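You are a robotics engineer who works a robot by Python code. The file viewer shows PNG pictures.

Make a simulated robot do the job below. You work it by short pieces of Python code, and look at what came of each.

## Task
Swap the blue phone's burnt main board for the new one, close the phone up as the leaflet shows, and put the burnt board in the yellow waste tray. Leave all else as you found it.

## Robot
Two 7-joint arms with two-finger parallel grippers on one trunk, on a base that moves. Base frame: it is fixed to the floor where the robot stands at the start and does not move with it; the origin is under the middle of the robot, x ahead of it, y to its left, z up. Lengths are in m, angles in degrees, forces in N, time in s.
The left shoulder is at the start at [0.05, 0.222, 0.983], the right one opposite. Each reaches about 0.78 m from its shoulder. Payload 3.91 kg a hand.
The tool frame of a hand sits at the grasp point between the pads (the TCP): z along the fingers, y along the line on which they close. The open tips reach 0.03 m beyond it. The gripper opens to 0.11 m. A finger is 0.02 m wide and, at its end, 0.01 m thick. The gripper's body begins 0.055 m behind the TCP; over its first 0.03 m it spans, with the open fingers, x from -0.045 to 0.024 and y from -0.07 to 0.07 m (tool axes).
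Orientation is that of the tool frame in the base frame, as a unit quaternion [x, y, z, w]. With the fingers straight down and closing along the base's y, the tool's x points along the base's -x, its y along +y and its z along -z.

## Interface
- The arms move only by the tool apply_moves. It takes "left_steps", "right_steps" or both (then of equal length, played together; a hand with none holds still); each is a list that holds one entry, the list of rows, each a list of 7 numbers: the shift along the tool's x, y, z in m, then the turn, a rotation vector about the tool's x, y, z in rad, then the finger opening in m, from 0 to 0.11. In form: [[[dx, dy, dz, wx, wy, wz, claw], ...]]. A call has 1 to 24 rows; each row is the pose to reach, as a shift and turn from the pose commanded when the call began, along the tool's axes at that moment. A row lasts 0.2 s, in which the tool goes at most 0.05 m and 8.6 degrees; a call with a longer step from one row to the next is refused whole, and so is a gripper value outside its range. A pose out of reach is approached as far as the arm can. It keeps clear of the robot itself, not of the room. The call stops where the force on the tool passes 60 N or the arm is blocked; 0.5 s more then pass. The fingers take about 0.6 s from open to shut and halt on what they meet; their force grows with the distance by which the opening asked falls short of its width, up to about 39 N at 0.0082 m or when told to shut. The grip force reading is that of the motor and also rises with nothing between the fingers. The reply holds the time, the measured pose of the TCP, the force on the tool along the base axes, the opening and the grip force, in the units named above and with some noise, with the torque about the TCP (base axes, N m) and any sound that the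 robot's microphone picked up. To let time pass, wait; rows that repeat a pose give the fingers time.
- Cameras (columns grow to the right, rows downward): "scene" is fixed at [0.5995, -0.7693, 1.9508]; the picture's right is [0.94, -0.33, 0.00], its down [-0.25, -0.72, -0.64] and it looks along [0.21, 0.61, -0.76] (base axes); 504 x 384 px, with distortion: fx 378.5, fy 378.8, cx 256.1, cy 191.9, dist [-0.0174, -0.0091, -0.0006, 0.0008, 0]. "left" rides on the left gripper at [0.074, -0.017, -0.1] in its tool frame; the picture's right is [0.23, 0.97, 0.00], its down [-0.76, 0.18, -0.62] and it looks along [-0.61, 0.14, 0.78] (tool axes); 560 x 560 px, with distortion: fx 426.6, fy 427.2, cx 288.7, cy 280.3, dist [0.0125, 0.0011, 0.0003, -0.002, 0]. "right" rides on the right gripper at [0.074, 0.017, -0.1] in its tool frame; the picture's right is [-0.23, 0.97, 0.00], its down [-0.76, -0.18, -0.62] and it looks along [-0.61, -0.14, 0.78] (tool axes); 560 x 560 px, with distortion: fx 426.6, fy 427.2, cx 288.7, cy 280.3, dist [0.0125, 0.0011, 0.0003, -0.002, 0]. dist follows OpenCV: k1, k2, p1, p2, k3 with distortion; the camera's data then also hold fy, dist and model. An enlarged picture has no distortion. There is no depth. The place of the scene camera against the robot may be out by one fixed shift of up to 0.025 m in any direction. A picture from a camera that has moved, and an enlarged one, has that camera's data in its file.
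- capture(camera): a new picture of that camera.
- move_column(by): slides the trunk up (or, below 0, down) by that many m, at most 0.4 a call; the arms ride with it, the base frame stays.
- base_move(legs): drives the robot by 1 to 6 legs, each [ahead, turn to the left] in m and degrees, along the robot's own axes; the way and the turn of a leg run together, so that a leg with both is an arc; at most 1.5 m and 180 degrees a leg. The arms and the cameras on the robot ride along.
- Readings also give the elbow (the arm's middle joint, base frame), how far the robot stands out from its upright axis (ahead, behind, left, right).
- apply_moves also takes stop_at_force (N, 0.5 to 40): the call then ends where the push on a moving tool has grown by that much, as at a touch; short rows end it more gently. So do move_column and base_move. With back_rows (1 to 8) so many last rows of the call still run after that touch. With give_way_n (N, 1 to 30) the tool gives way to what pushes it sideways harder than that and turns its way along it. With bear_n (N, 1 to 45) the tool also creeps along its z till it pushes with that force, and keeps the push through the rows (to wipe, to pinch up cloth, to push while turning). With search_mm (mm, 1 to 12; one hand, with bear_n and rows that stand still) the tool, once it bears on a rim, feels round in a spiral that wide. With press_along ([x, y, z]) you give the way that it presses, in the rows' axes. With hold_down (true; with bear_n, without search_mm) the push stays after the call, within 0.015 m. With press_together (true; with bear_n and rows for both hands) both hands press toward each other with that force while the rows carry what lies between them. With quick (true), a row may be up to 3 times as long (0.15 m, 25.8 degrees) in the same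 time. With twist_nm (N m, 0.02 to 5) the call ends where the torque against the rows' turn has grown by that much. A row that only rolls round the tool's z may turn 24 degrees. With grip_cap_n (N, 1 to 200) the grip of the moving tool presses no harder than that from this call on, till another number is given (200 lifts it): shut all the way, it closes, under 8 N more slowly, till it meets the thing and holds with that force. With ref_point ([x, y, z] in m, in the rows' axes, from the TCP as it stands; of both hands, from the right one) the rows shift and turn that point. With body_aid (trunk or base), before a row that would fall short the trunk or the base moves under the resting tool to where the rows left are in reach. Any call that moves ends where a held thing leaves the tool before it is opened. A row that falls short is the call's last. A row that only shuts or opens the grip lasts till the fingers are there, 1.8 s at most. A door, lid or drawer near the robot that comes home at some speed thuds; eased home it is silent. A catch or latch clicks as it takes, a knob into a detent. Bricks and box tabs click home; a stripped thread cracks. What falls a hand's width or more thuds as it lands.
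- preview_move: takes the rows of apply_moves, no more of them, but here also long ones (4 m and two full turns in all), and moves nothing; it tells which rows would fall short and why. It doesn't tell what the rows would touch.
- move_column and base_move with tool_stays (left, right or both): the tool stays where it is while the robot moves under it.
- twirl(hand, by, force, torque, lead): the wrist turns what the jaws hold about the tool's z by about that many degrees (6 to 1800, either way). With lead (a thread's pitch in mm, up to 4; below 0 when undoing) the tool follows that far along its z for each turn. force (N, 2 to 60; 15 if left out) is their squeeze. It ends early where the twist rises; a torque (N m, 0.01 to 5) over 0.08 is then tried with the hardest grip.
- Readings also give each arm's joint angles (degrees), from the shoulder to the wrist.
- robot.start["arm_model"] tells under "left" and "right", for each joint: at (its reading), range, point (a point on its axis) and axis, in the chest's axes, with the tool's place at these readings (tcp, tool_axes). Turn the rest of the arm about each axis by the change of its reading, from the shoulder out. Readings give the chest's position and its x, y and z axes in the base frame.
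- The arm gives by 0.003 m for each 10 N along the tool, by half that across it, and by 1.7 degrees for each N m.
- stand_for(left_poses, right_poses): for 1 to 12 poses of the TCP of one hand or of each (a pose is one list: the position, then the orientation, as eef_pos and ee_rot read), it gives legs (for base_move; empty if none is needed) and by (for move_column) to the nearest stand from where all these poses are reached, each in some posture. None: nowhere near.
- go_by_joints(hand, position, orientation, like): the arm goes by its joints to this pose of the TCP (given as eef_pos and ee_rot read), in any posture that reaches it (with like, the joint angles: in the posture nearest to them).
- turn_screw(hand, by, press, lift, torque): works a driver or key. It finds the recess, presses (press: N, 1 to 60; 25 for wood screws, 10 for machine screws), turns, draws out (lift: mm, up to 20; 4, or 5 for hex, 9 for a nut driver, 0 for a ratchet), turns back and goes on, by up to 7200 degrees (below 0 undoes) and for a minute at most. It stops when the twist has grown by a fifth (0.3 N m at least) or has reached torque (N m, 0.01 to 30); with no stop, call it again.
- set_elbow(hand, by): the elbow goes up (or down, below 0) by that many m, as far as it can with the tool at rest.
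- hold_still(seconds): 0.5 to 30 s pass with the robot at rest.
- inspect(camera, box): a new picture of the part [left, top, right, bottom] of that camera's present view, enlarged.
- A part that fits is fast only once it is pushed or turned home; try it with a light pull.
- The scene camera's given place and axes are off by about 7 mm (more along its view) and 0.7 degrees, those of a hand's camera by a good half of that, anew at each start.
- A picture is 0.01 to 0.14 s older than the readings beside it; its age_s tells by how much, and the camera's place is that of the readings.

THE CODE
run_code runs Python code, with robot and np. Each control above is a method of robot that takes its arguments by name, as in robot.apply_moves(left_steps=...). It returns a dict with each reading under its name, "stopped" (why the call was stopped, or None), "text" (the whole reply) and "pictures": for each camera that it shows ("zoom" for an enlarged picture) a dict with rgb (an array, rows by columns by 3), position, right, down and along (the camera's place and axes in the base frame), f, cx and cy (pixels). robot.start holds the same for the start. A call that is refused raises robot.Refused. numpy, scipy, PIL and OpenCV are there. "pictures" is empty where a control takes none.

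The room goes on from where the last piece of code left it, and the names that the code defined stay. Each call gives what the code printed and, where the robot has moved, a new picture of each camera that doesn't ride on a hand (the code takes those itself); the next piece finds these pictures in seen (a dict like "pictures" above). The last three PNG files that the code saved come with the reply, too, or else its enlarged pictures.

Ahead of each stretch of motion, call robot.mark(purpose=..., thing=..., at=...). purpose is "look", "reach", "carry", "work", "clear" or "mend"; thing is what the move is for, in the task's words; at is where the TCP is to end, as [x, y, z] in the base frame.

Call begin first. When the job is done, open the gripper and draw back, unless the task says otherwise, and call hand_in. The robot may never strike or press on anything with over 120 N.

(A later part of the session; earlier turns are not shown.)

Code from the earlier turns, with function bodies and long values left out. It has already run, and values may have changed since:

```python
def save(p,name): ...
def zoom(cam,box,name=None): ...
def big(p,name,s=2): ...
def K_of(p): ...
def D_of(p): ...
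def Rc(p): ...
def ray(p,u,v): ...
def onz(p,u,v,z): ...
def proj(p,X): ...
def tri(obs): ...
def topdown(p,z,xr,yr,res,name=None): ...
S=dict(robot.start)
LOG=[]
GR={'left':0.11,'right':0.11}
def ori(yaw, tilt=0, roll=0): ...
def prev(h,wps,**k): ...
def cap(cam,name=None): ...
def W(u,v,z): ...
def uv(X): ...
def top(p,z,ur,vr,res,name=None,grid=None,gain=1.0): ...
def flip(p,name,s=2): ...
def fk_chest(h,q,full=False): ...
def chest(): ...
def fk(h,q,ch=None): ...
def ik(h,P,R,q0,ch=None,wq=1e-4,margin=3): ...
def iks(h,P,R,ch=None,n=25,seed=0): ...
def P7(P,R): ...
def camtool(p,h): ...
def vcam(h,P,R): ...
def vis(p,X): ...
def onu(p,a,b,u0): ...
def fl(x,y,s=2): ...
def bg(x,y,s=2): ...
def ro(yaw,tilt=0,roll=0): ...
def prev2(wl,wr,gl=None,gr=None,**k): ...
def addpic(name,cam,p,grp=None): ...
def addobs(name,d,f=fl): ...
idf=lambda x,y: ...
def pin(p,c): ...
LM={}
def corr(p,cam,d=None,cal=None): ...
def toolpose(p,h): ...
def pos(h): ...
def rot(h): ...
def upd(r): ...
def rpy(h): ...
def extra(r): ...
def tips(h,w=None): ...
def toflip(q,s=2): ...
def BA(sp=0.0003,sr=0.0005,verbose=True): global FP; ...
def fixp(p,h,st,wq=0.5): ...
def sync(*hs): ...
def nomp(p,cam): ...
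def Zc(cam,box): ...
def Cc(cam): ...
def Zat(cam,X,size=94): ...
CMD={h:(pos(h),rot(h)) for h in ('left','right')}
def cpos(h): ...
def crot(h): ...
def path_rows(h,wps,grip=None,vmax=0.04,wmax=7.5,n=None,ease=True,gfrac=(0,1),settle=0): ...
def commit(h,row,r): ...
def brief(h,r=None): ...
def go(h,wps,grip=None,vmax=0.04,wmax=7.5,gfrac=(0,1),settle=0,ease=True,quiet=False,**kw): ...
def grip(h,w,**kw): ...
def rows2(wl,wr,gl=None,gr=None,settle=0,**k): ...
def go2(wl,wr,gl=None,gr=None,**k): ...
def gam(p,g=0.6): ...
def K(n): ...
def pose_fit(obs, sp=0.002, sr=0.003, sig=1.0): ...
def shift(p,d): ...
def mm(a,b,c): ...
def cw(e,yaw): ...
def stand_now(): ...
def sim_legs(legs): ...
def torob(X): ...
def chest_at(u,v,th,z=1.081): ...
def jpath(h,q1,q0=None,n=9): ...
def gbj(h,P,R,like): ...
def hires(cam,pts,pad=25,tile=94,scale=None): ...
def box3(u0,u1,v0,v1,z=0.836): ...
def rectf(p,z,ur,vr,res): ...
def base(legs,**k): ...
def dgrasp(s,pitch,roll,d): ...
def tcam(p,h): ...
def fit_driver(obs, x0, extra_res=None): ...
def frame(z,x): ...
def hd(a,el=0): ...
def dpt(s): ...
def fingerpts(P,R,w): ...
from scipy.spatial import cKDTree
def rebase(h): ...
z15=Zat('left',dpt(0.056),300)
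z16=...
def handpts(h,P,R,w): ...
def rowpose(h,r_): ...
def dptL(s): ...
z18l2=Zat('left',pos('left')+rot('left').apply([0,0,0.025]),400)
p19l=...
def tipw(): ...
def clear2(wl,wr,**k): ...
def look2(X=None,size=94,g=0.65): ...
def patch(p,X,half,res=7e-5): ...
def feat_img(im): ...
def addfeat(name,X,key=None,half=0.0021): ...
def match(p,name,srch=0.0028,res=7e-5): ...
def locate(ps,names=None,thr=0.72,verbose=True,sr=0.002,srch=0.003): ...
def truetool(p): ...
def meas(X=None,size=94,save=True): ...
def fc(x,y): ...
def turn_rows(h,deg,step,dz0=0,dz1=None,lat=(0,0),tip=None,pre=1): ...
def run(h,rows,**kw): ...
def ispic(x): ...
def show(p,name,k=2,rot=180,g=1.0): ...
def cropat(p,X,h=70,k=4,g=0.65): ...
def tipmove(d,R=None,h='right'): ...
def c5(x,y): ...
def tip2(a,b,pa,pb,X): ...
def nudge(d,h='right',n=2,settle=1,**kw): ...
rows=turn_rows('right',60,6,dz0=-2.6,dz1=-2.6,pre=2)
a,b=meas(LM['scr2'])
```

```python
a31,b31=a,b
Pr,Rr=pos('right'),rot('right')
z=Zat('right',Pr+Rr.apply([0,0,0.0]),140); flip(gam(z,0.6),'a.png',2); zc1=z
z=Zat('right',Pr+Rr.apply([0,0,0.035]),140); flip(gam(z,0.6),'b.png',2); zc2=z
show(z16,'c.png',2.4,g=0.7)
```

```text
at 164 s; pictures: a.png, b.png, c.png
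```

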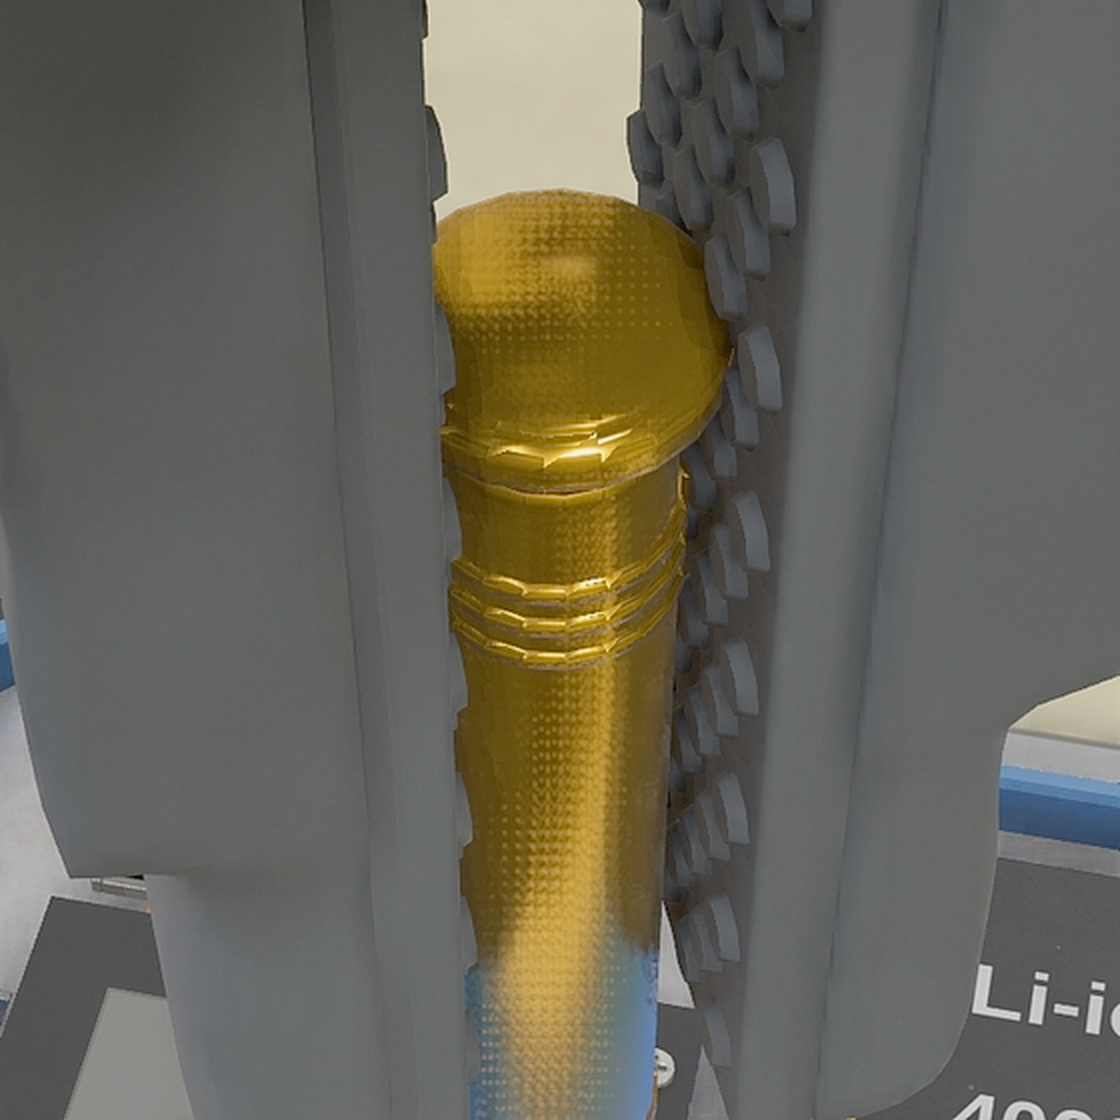

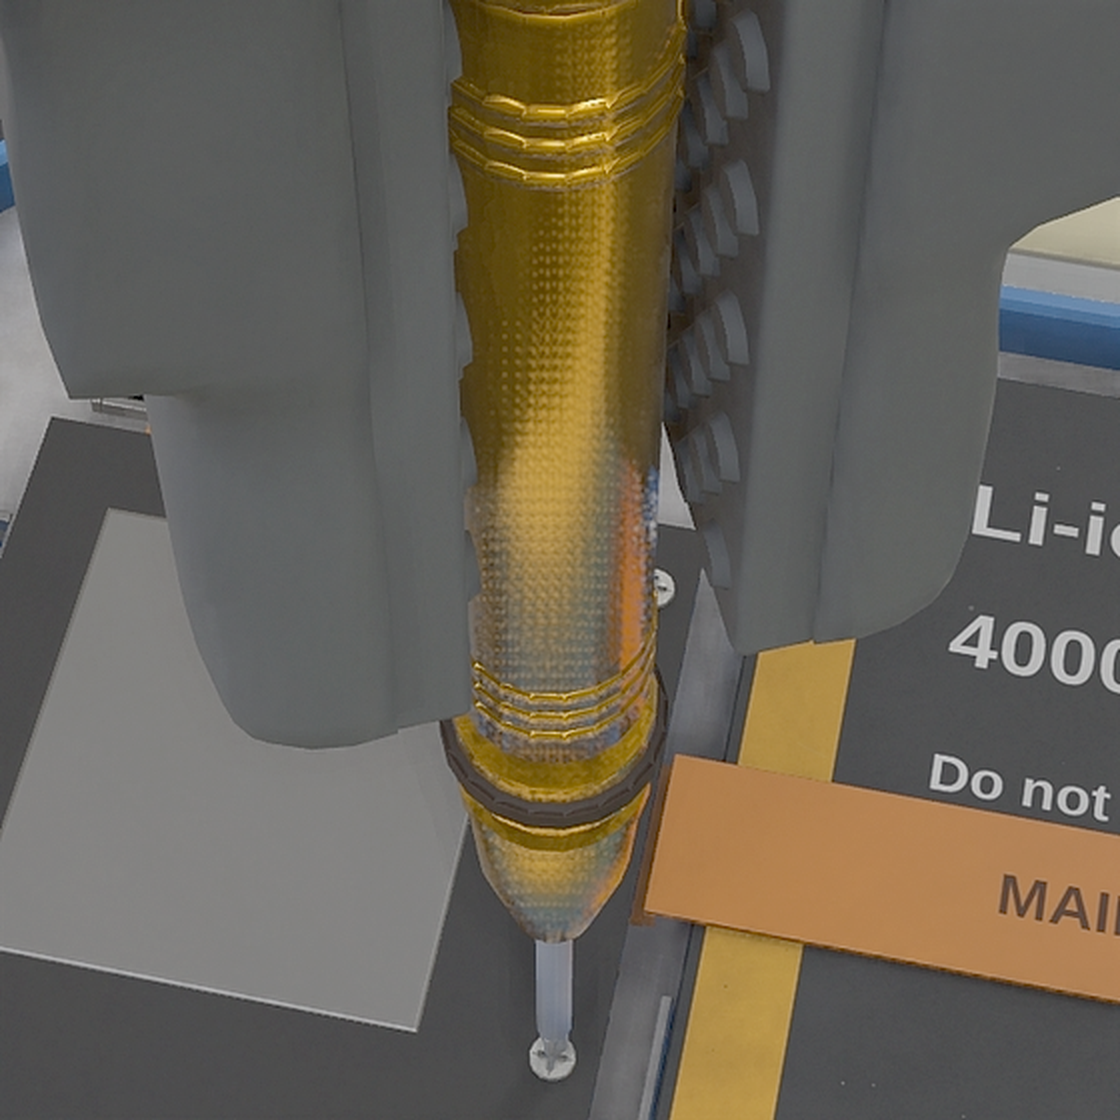

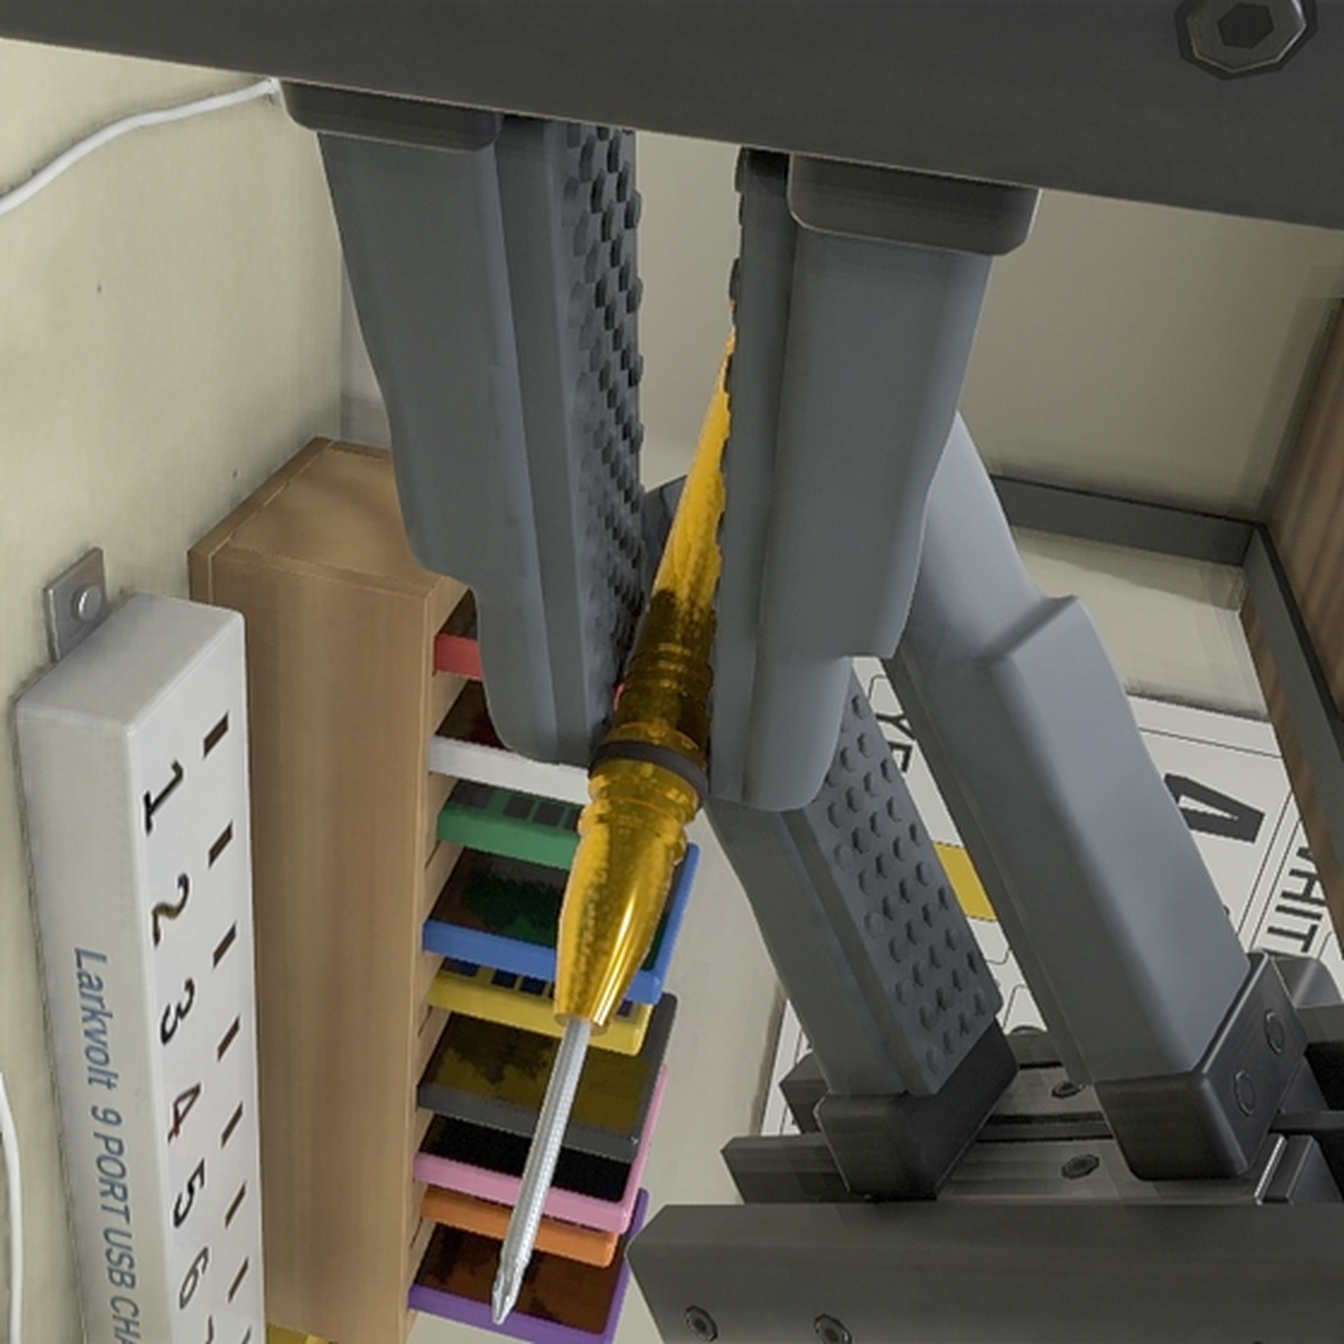

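```python
import re
for r in LOG:
    t=r['text'] if isinstance(r,dict) else r
    g=lambda k: re.search(k+r': ([-\d.]+)',t)
    if g('right_grip_width') and float(g('time_s').group(1))>55 and float(g('time_s').group(1))<90:
        print(g('time_s').group(1),'R',g('right_grip_width').group(1),g('right_finger_force').group(1),'L',g('left_grip_width').group(1),g('left_finger_force').group(1))
z=Zat('left',LM['scr2']+mm(0,0,38),170); zl1=z; flip(gam(z,0.7),'a.png',2)
z=Zat('left',LM['scr2']+mm(0,0,48),94); zl2=z; flip(gam(z,0.7),'b.png',2)
print(GR)
```

```text
58.9 R 0.11 0.0 L 0.11 0.0
62.0 R 0.0238 0.0 L 0.11 0.1
63.8 R 0.021 0.1 L 0.11 0.0
65.4 R 0.0078 25.0 L 0.11 0.1
66.4 R 0.0078 24.5 L 0.11 0.0
71.3 R 0.0078 24.8 L 0.0401 0.1
72.9 R 0.0078 25.4 L 0.0191 0.1
74.0 R 0.0078 25.3 L 0.0094 25.3
74.8 R 0.0161 0.0 L 0.0094 24.8
78.4 R 0.0242 0.0 L 0.0094 25.6
79.9 R 0.0187 0.0 L 0.0094 25.4
81.1 R 0.0097 39.8 L 0.0094 25.1
81.7 R 0.0097 39.2 L 0.0305 0.0
84.9 R 0.0097 38.8 L 0.1077 0.1
87.0 R 0.0097 39.0 L 0.1077 0.2
88.3 R 0.0097 38.9 L 0.1077 0.1
{'left': 0.11, 'right': 0.0}
at 164 s; pictures: a.png, b.png
```

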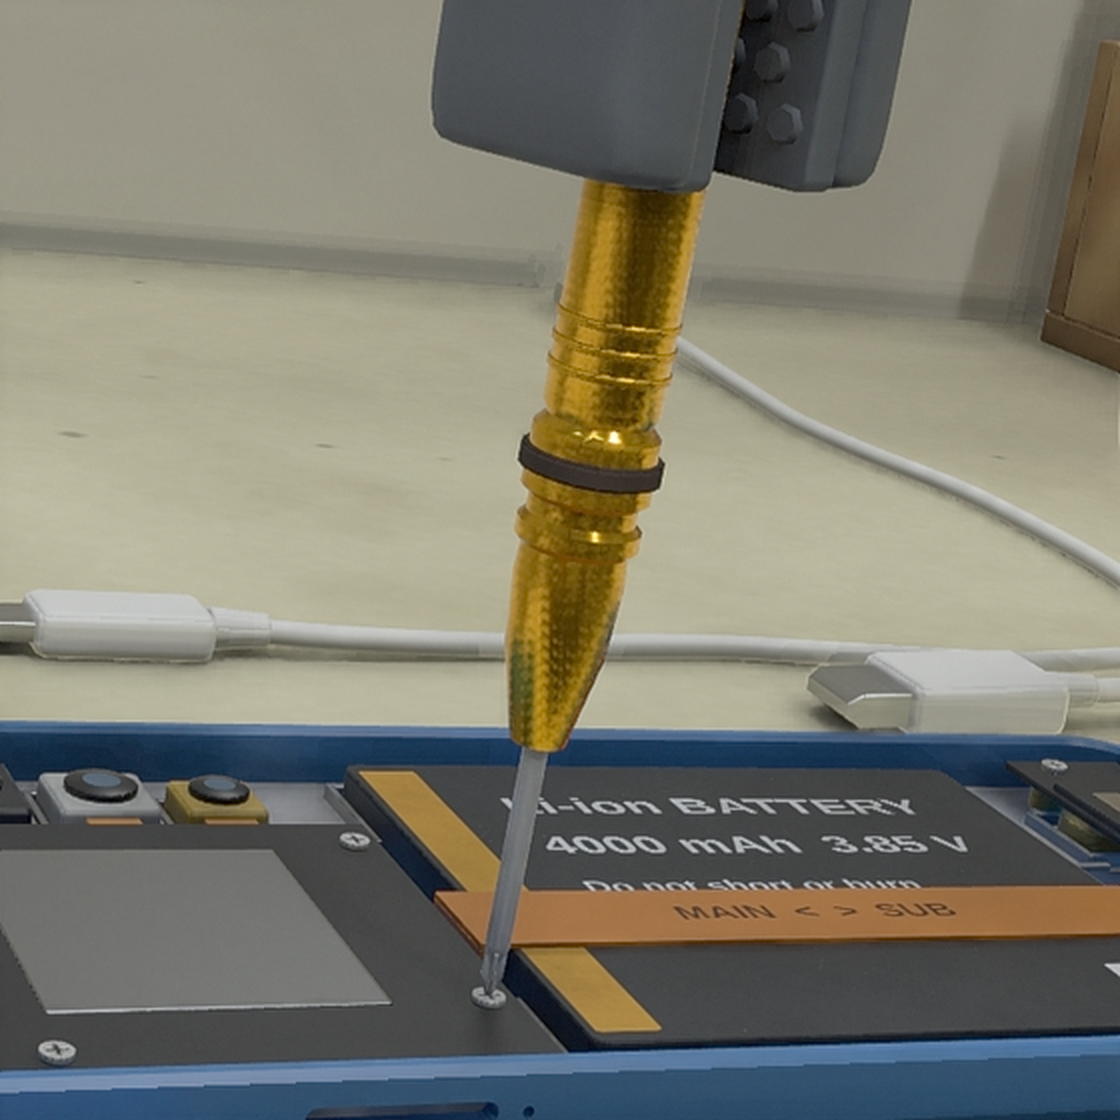

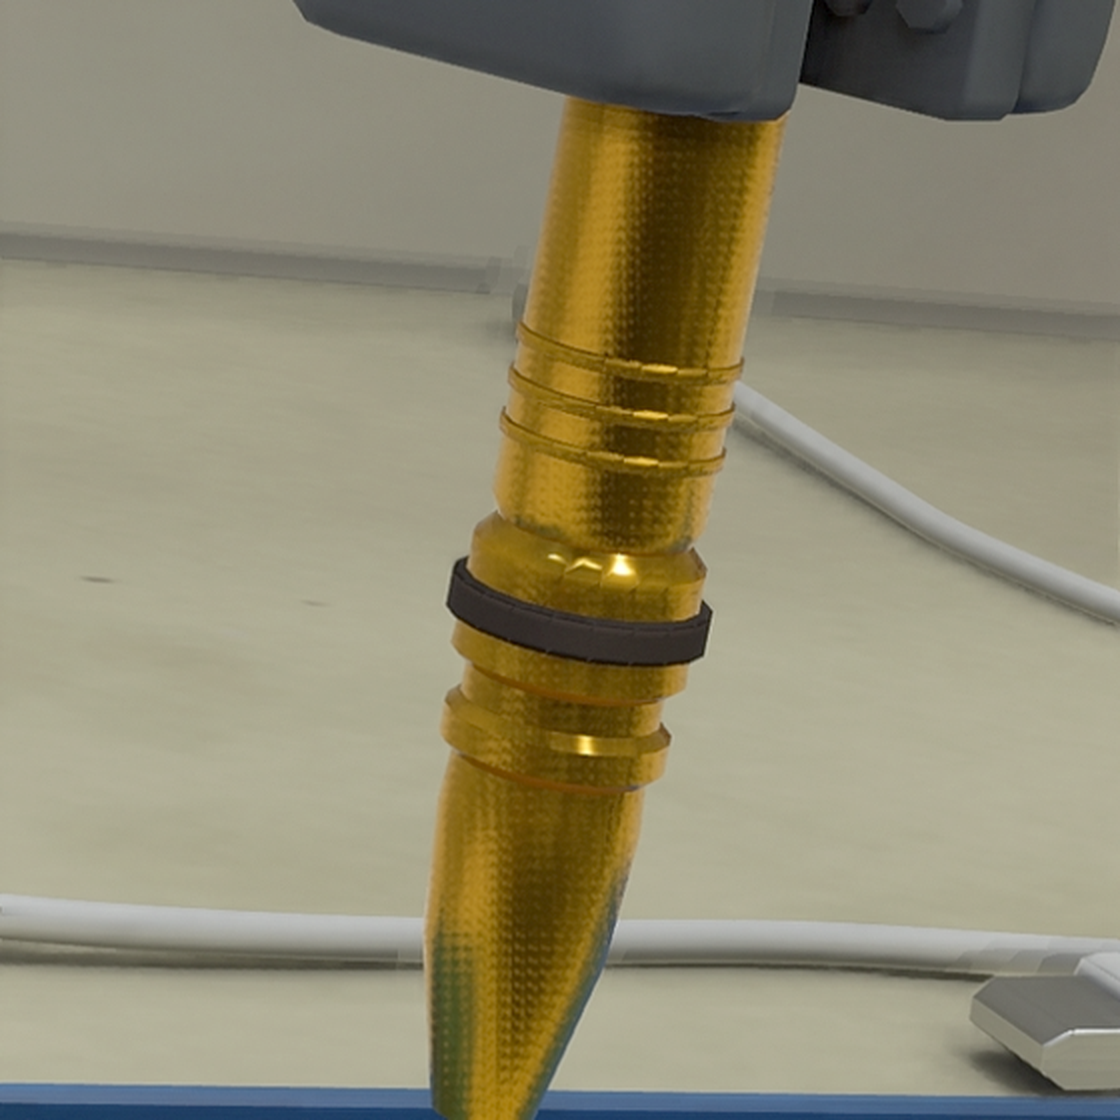

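```python
P,R=truetool(b31)
TIPn=R.inv().apply(LM['scr2']+mm(0.03,0.05,-0.05)-P); print('TIP',TIPn*1000)
# ring centre from both zooms
def fl2(x,y): return (559.5-(x+0.5)/2,559.5-(y+0.5)/2)
dl=a31['position']-Zat('left',LM['scr2'],94)['position']
zl2s,zl1s=locate([zl2,zl1]); zc2s,zc1s,_=locate([zc2,zc1,Zat('right',LM['scr2'],220)])
Xr,e=tri([(zl2s,*fl2(580,611)),(zc2s,*fl2(555,730))]); print('ring',R.inv().apply(Xr-P)*1000,e,uv(Xr-LM['scr2'])*1000)
o,d=ray(zc1s,*fl2(572,318)); 
for s_ in (111,112,113):
    t=(LM['scr2'][2]+s_/1000-o[2])/d[2]; print('cap',s_,R.inv().apply(o+t*d-P)*1000)
print('tool z',uv(R.apply([0,0,1])),'TCP-screw',uv(P-LM['scr2'])*1000)
```

```text
TIP [-2.9901 -0.5213 99.1371]
loc 13 d [0.26 0.28 0.21] [-0.    0.09  0.06] rms 0.042 ['g4']
loc 21 d [ 1.14 -0.75 -0.5 ] [-0.05  0.1   0.05] rms 0.041 ['y2']
ring [-1.0399 -0.1409 53.1812] [0.0002, 0.0002] [-2.0075 -0.5568 45.8997]
cap 111 [ -0.9437  -0.978  -11.9209]
cap 112 [ -0.054   -0.7601 -12.9235]
cap 113 [  0.8357  -0.5423 -13.9262]
tool z [ 0.0024  0.0025 -1.    ] TCP-screw [-3.1375 -1.0079 99.0773]
at 164 s; pictures: 582_zoom.png, 584_zoom.png
```

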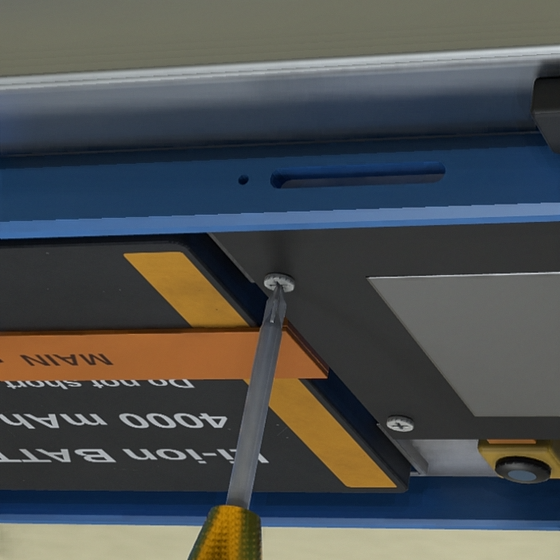

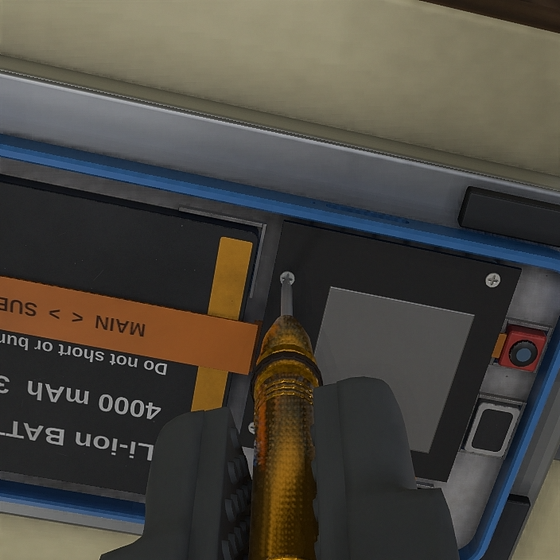

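```python
def clr(Pl,Rl,wl,Pr,yaws=range(-240,101,15)):
    HL=handpts('left',Pl,Rl,wl); o=[]
    for y in yaws: o.append(cKDTree(handpts('right',Pr,ro(y),0.011)).query(HL)[0].min())
    return np.round(np.array(o)*1000).astype(int)
print(uv(cpos('left')),rpy('left'),uv(crot('left').apply([0,0,1])))
for nm in ('scr1','scr2','scr3'):
  for back in (0,0.02,0.035):
    Pl=cpos('left')-W(0.9,-0.42,0)*back
    print(nm,back,clr(Pl,crot('left'),0.11,LM[nm]+mm(0,0,68)))
```

```text
[0.6676 0.0893 0.9   ] [-29.93  38.1    0.21] [ 0.5332 -0.3078 -0.788 ]
scr1 0 [23 31 33 33 31 24 18  7  8  8  6 13 23 19 12  3  6  4 17  7  8  8  6]
scr1 0.02 [41 51 52 52 51 44 36 24 27 27 24 31 41 35 18 14  9 14 31 24 27 27 24]
scr1 0.035 [56 65 67 66 65 59 48 39 42 42 39 45 54 45 26 23 19 25 42 39 42 42 39]
scr2 0 [57 56 58 56 56 39 31 30 33 29 30 42 37 19 17 15 14 33 31 30 33 29 30]
scr2 0.02 [76 76 78 75 74 58 50 49 53 49 50 59 53 36 33 28 28 44 50 49 53 49 50]
scr2 0.035 [89 90 93 90 88 73 65 64 67 64 65 73 66 50 47 42 42 56 65 64 67 64 65]
scr3 0 [78 84 87 84 85 72 60 58 61 58 59 65 68 49 41 37 36 45 60 58 61 58 59]
scr3 0.02 [ 97 104 106 104 101  91  80  78  81  78  79  85  85  67  60  56  55  63  80  78  81  78  79]
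scr3 0.035 [112 119 121 119 113 105  95  92  96  92  93 100  98  81  75  70  70  78  95  92  96  92  93]
at 164 s; pictures: none, as the robot has not moved
```

```python
robot.mark(purpose='mend',thing='screwdriver',at=[float(x) for x in LM['scr2']+mm(0,0,70)])
p0,r0=CMD['right']
ds=[mm(1.0,0.2,1.5),mm(2.0,0.5,0),mm(3.0,0.8,-3),mm(3.0,0.8,-7),mm(3.0,0.8,-11),mm(3.0,0.8,-15)]
rows=[[float(x) for x in np.r_[r0.inv().apply(d),0,0,0,0.0]] for d in ds]
run('right',rows+[rows[-1]],grip_cap_n=4,stop_at_force=8)
zl=Zat('left',LM['scr2']+mm(0,0,28),190); flip(gam(zl,0.7),'a.png',2)
zr_=Zat('right',LM['scr2']+mm(0,0,65),260); flip(gam(zr_,0.6),'b.png',2)
```

```text
CMD reset right
right t 165.6 uvz [0.754  0.0358 0.9215] err [0. 0. 0.] ytr [25.72 -0.   -0.16] F [-0.1  0.3 -0.3] w 0.0112 ff 4.0 J [ 93  -3 -89  68 -87  92 -97] stop stopped in row 7 (right hand): the force on the tool changed by as much as was asked; the commanded pose now lies on the row's line, as far along as the tool got
  > stopped in row 7 (right hand): the force on the tool changed by as much as was asked; the commanded pose now lies on the row's line, as far along as the tool got
  M [-0.02, -0.01, 0.0]
at 166 s; pictures: scene, a.png, b.png
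```

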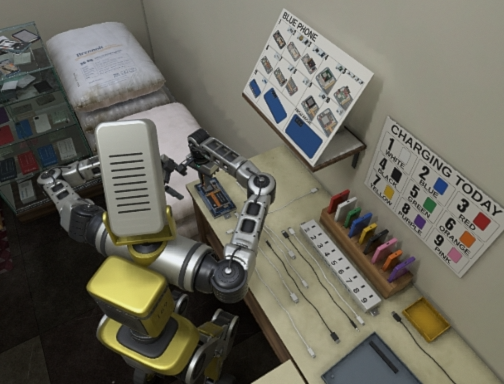

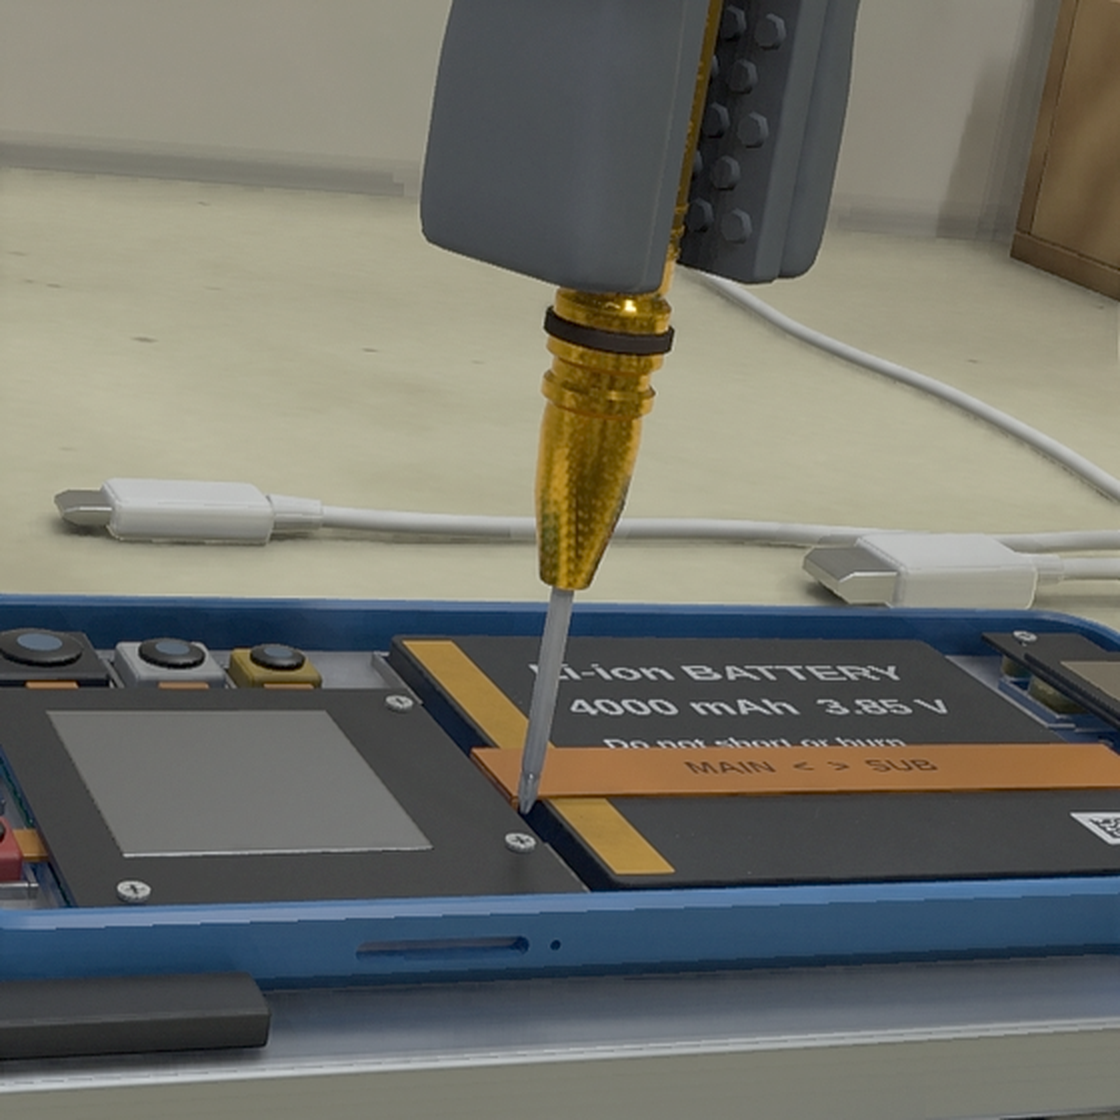

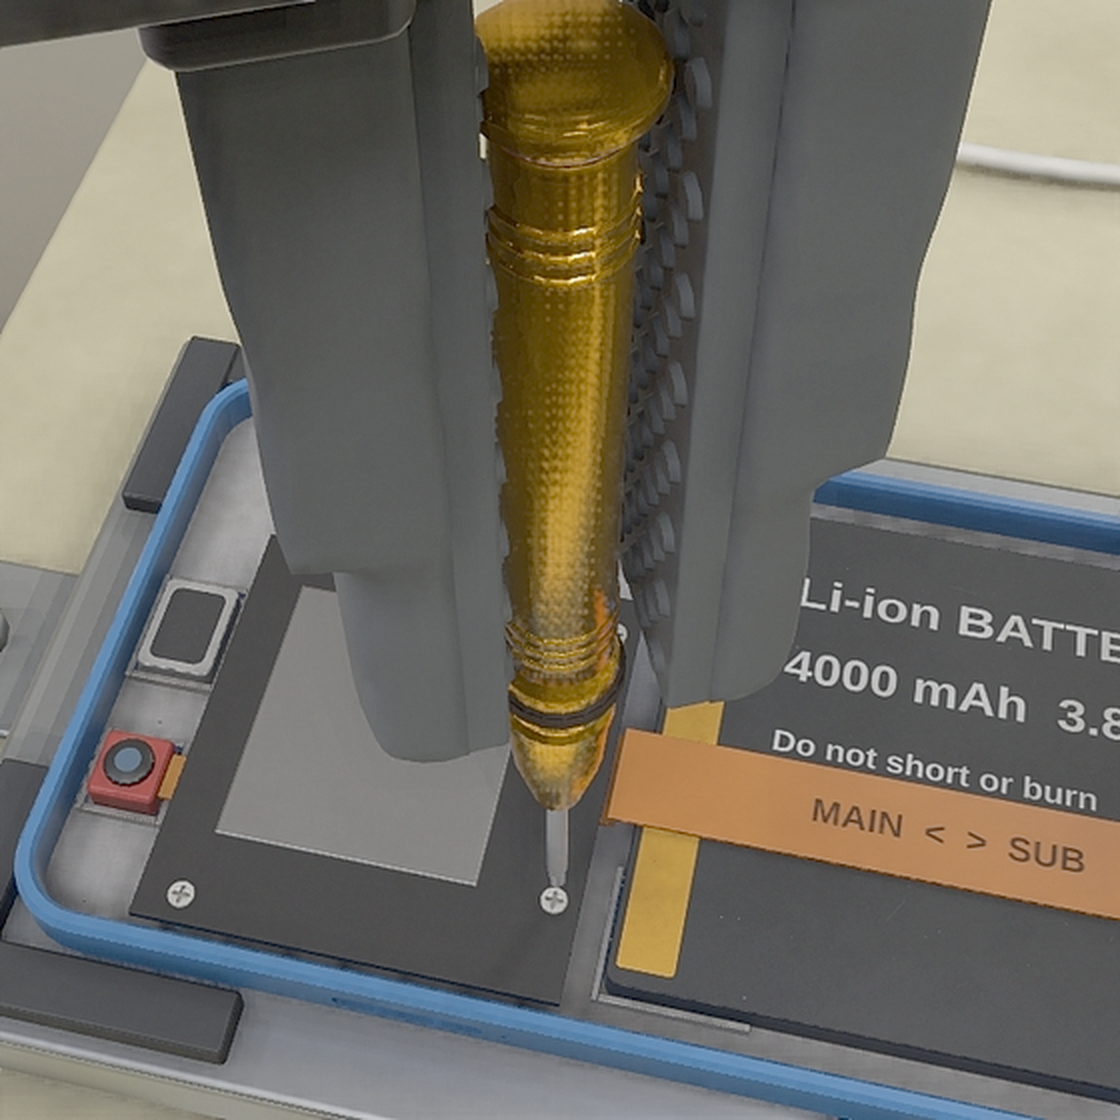

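```python
show(z18l2,'a.png',2.4,g=0.6); show(p19l,'b.png',2.4,g=0.6); show(z15,'c.png',2.4,g=0.6)
```

```text
at 166 s; pictures: a.png, b.png, c.png
```

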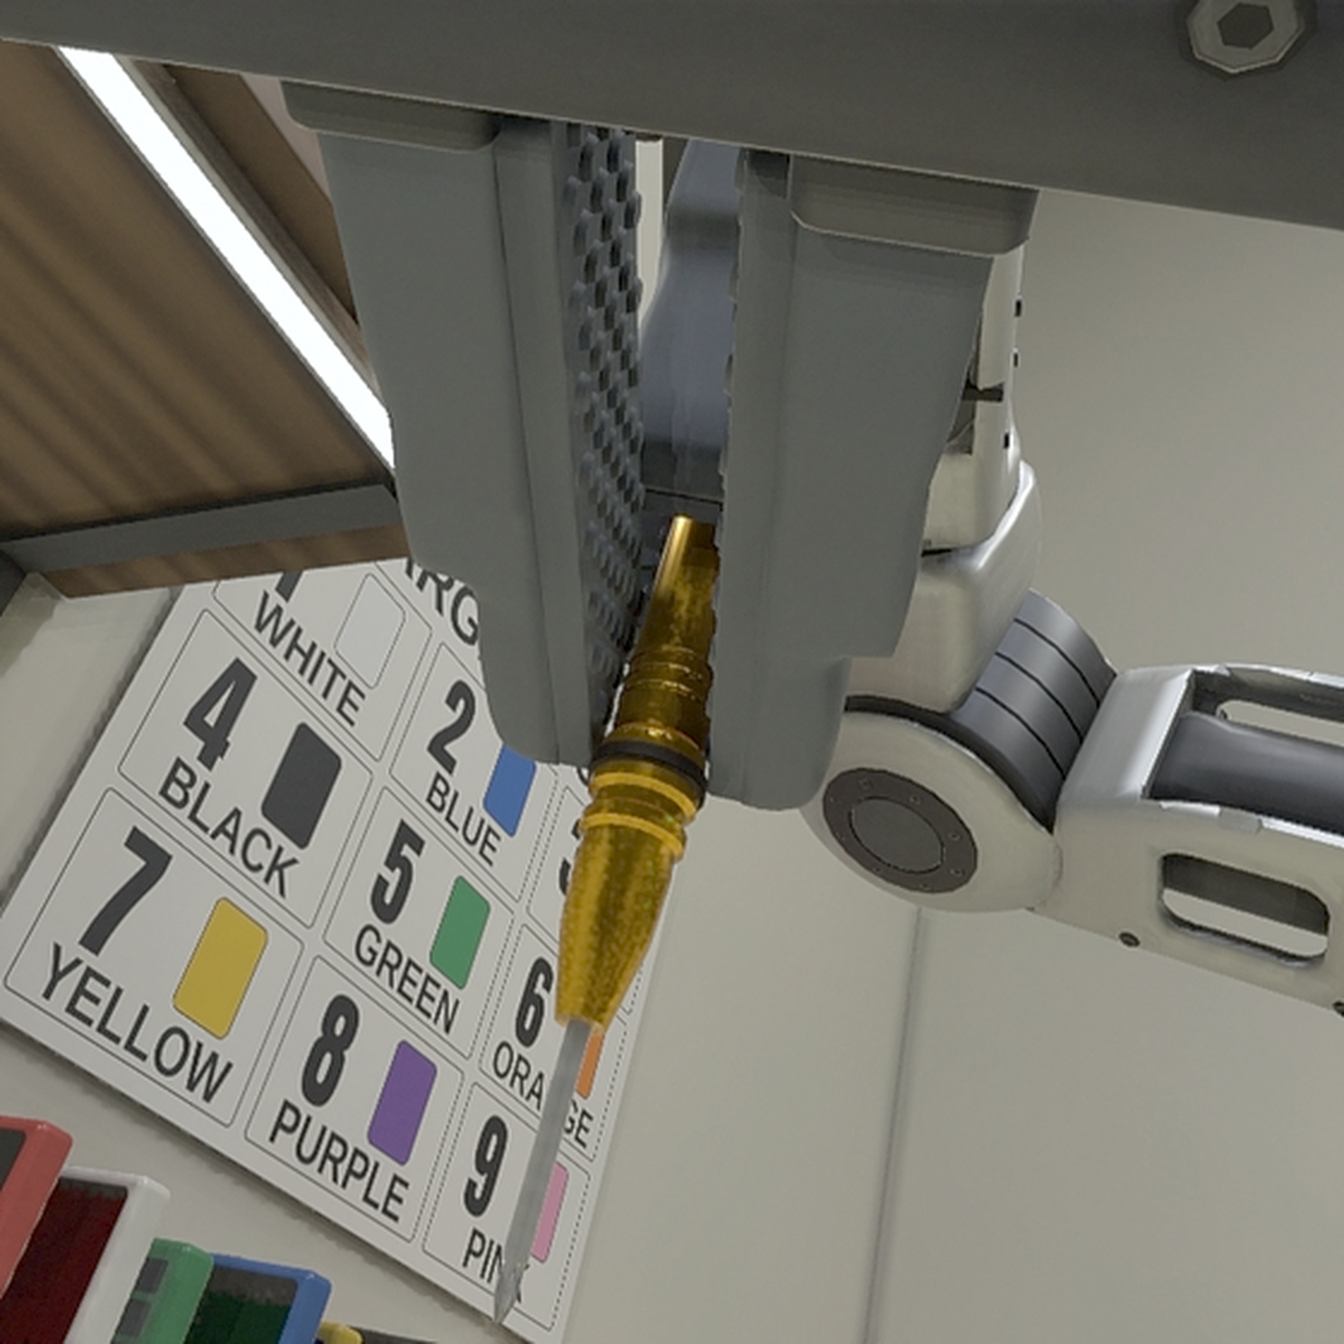

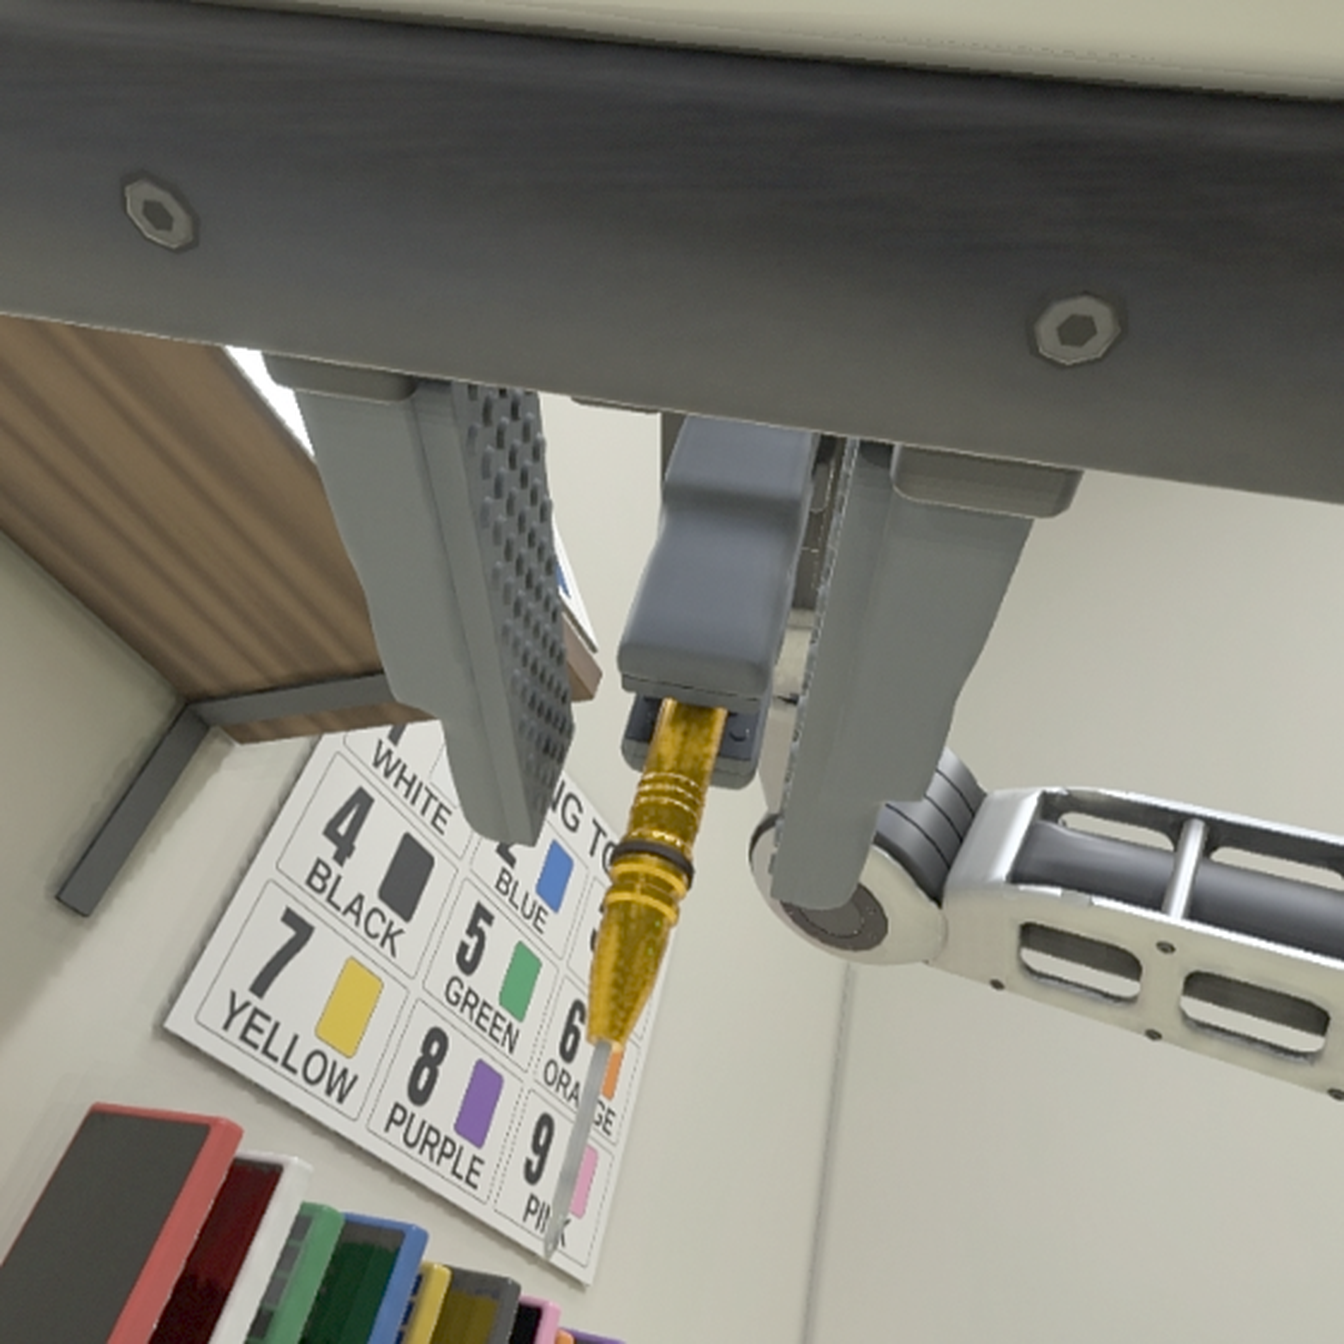

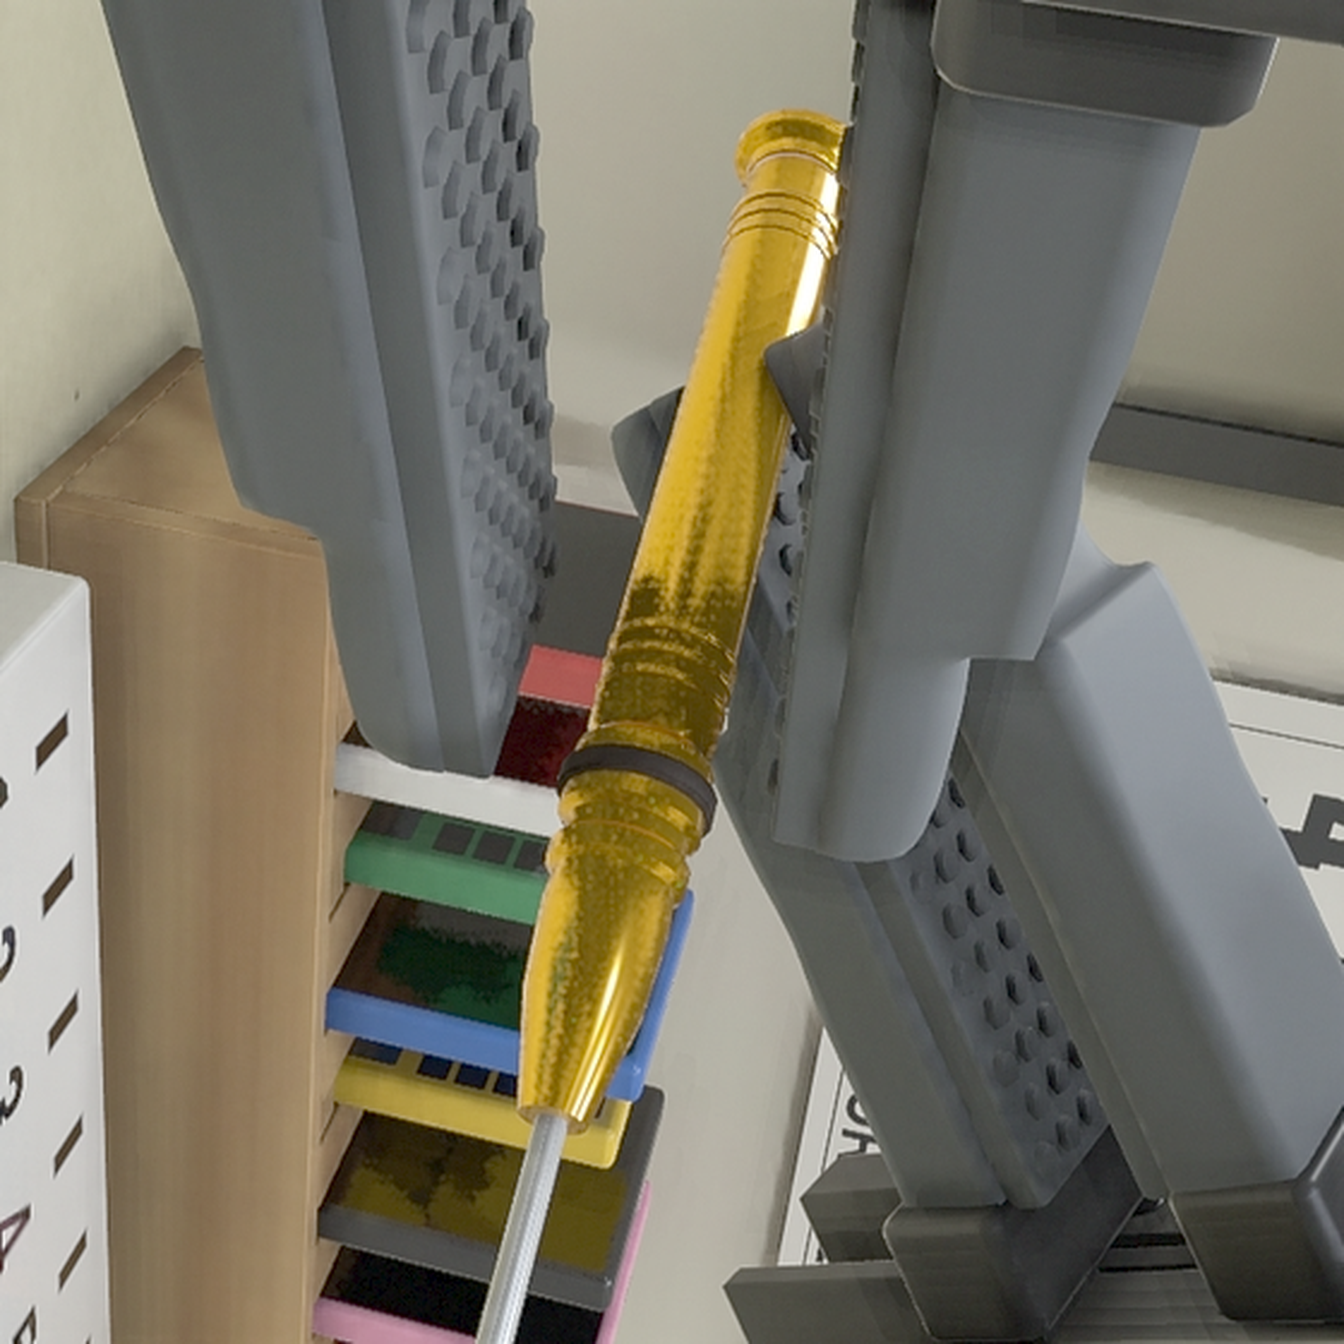

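```python
a,b=meas(LM['scr2'])
```

```text
loc 24 d [ 0.34  0.55 -0.17] [-0.08  0.06  0.05] rms 0.039 []
loc 18 d [ 0.25 -0.64  0.2 ] [-0.05  0.06  0.12] rms 0.051 ['y2']
tip-target (right cam) [  3.67   0.24 -15.42]
at 166 s; pictures: a.png, b.png
```

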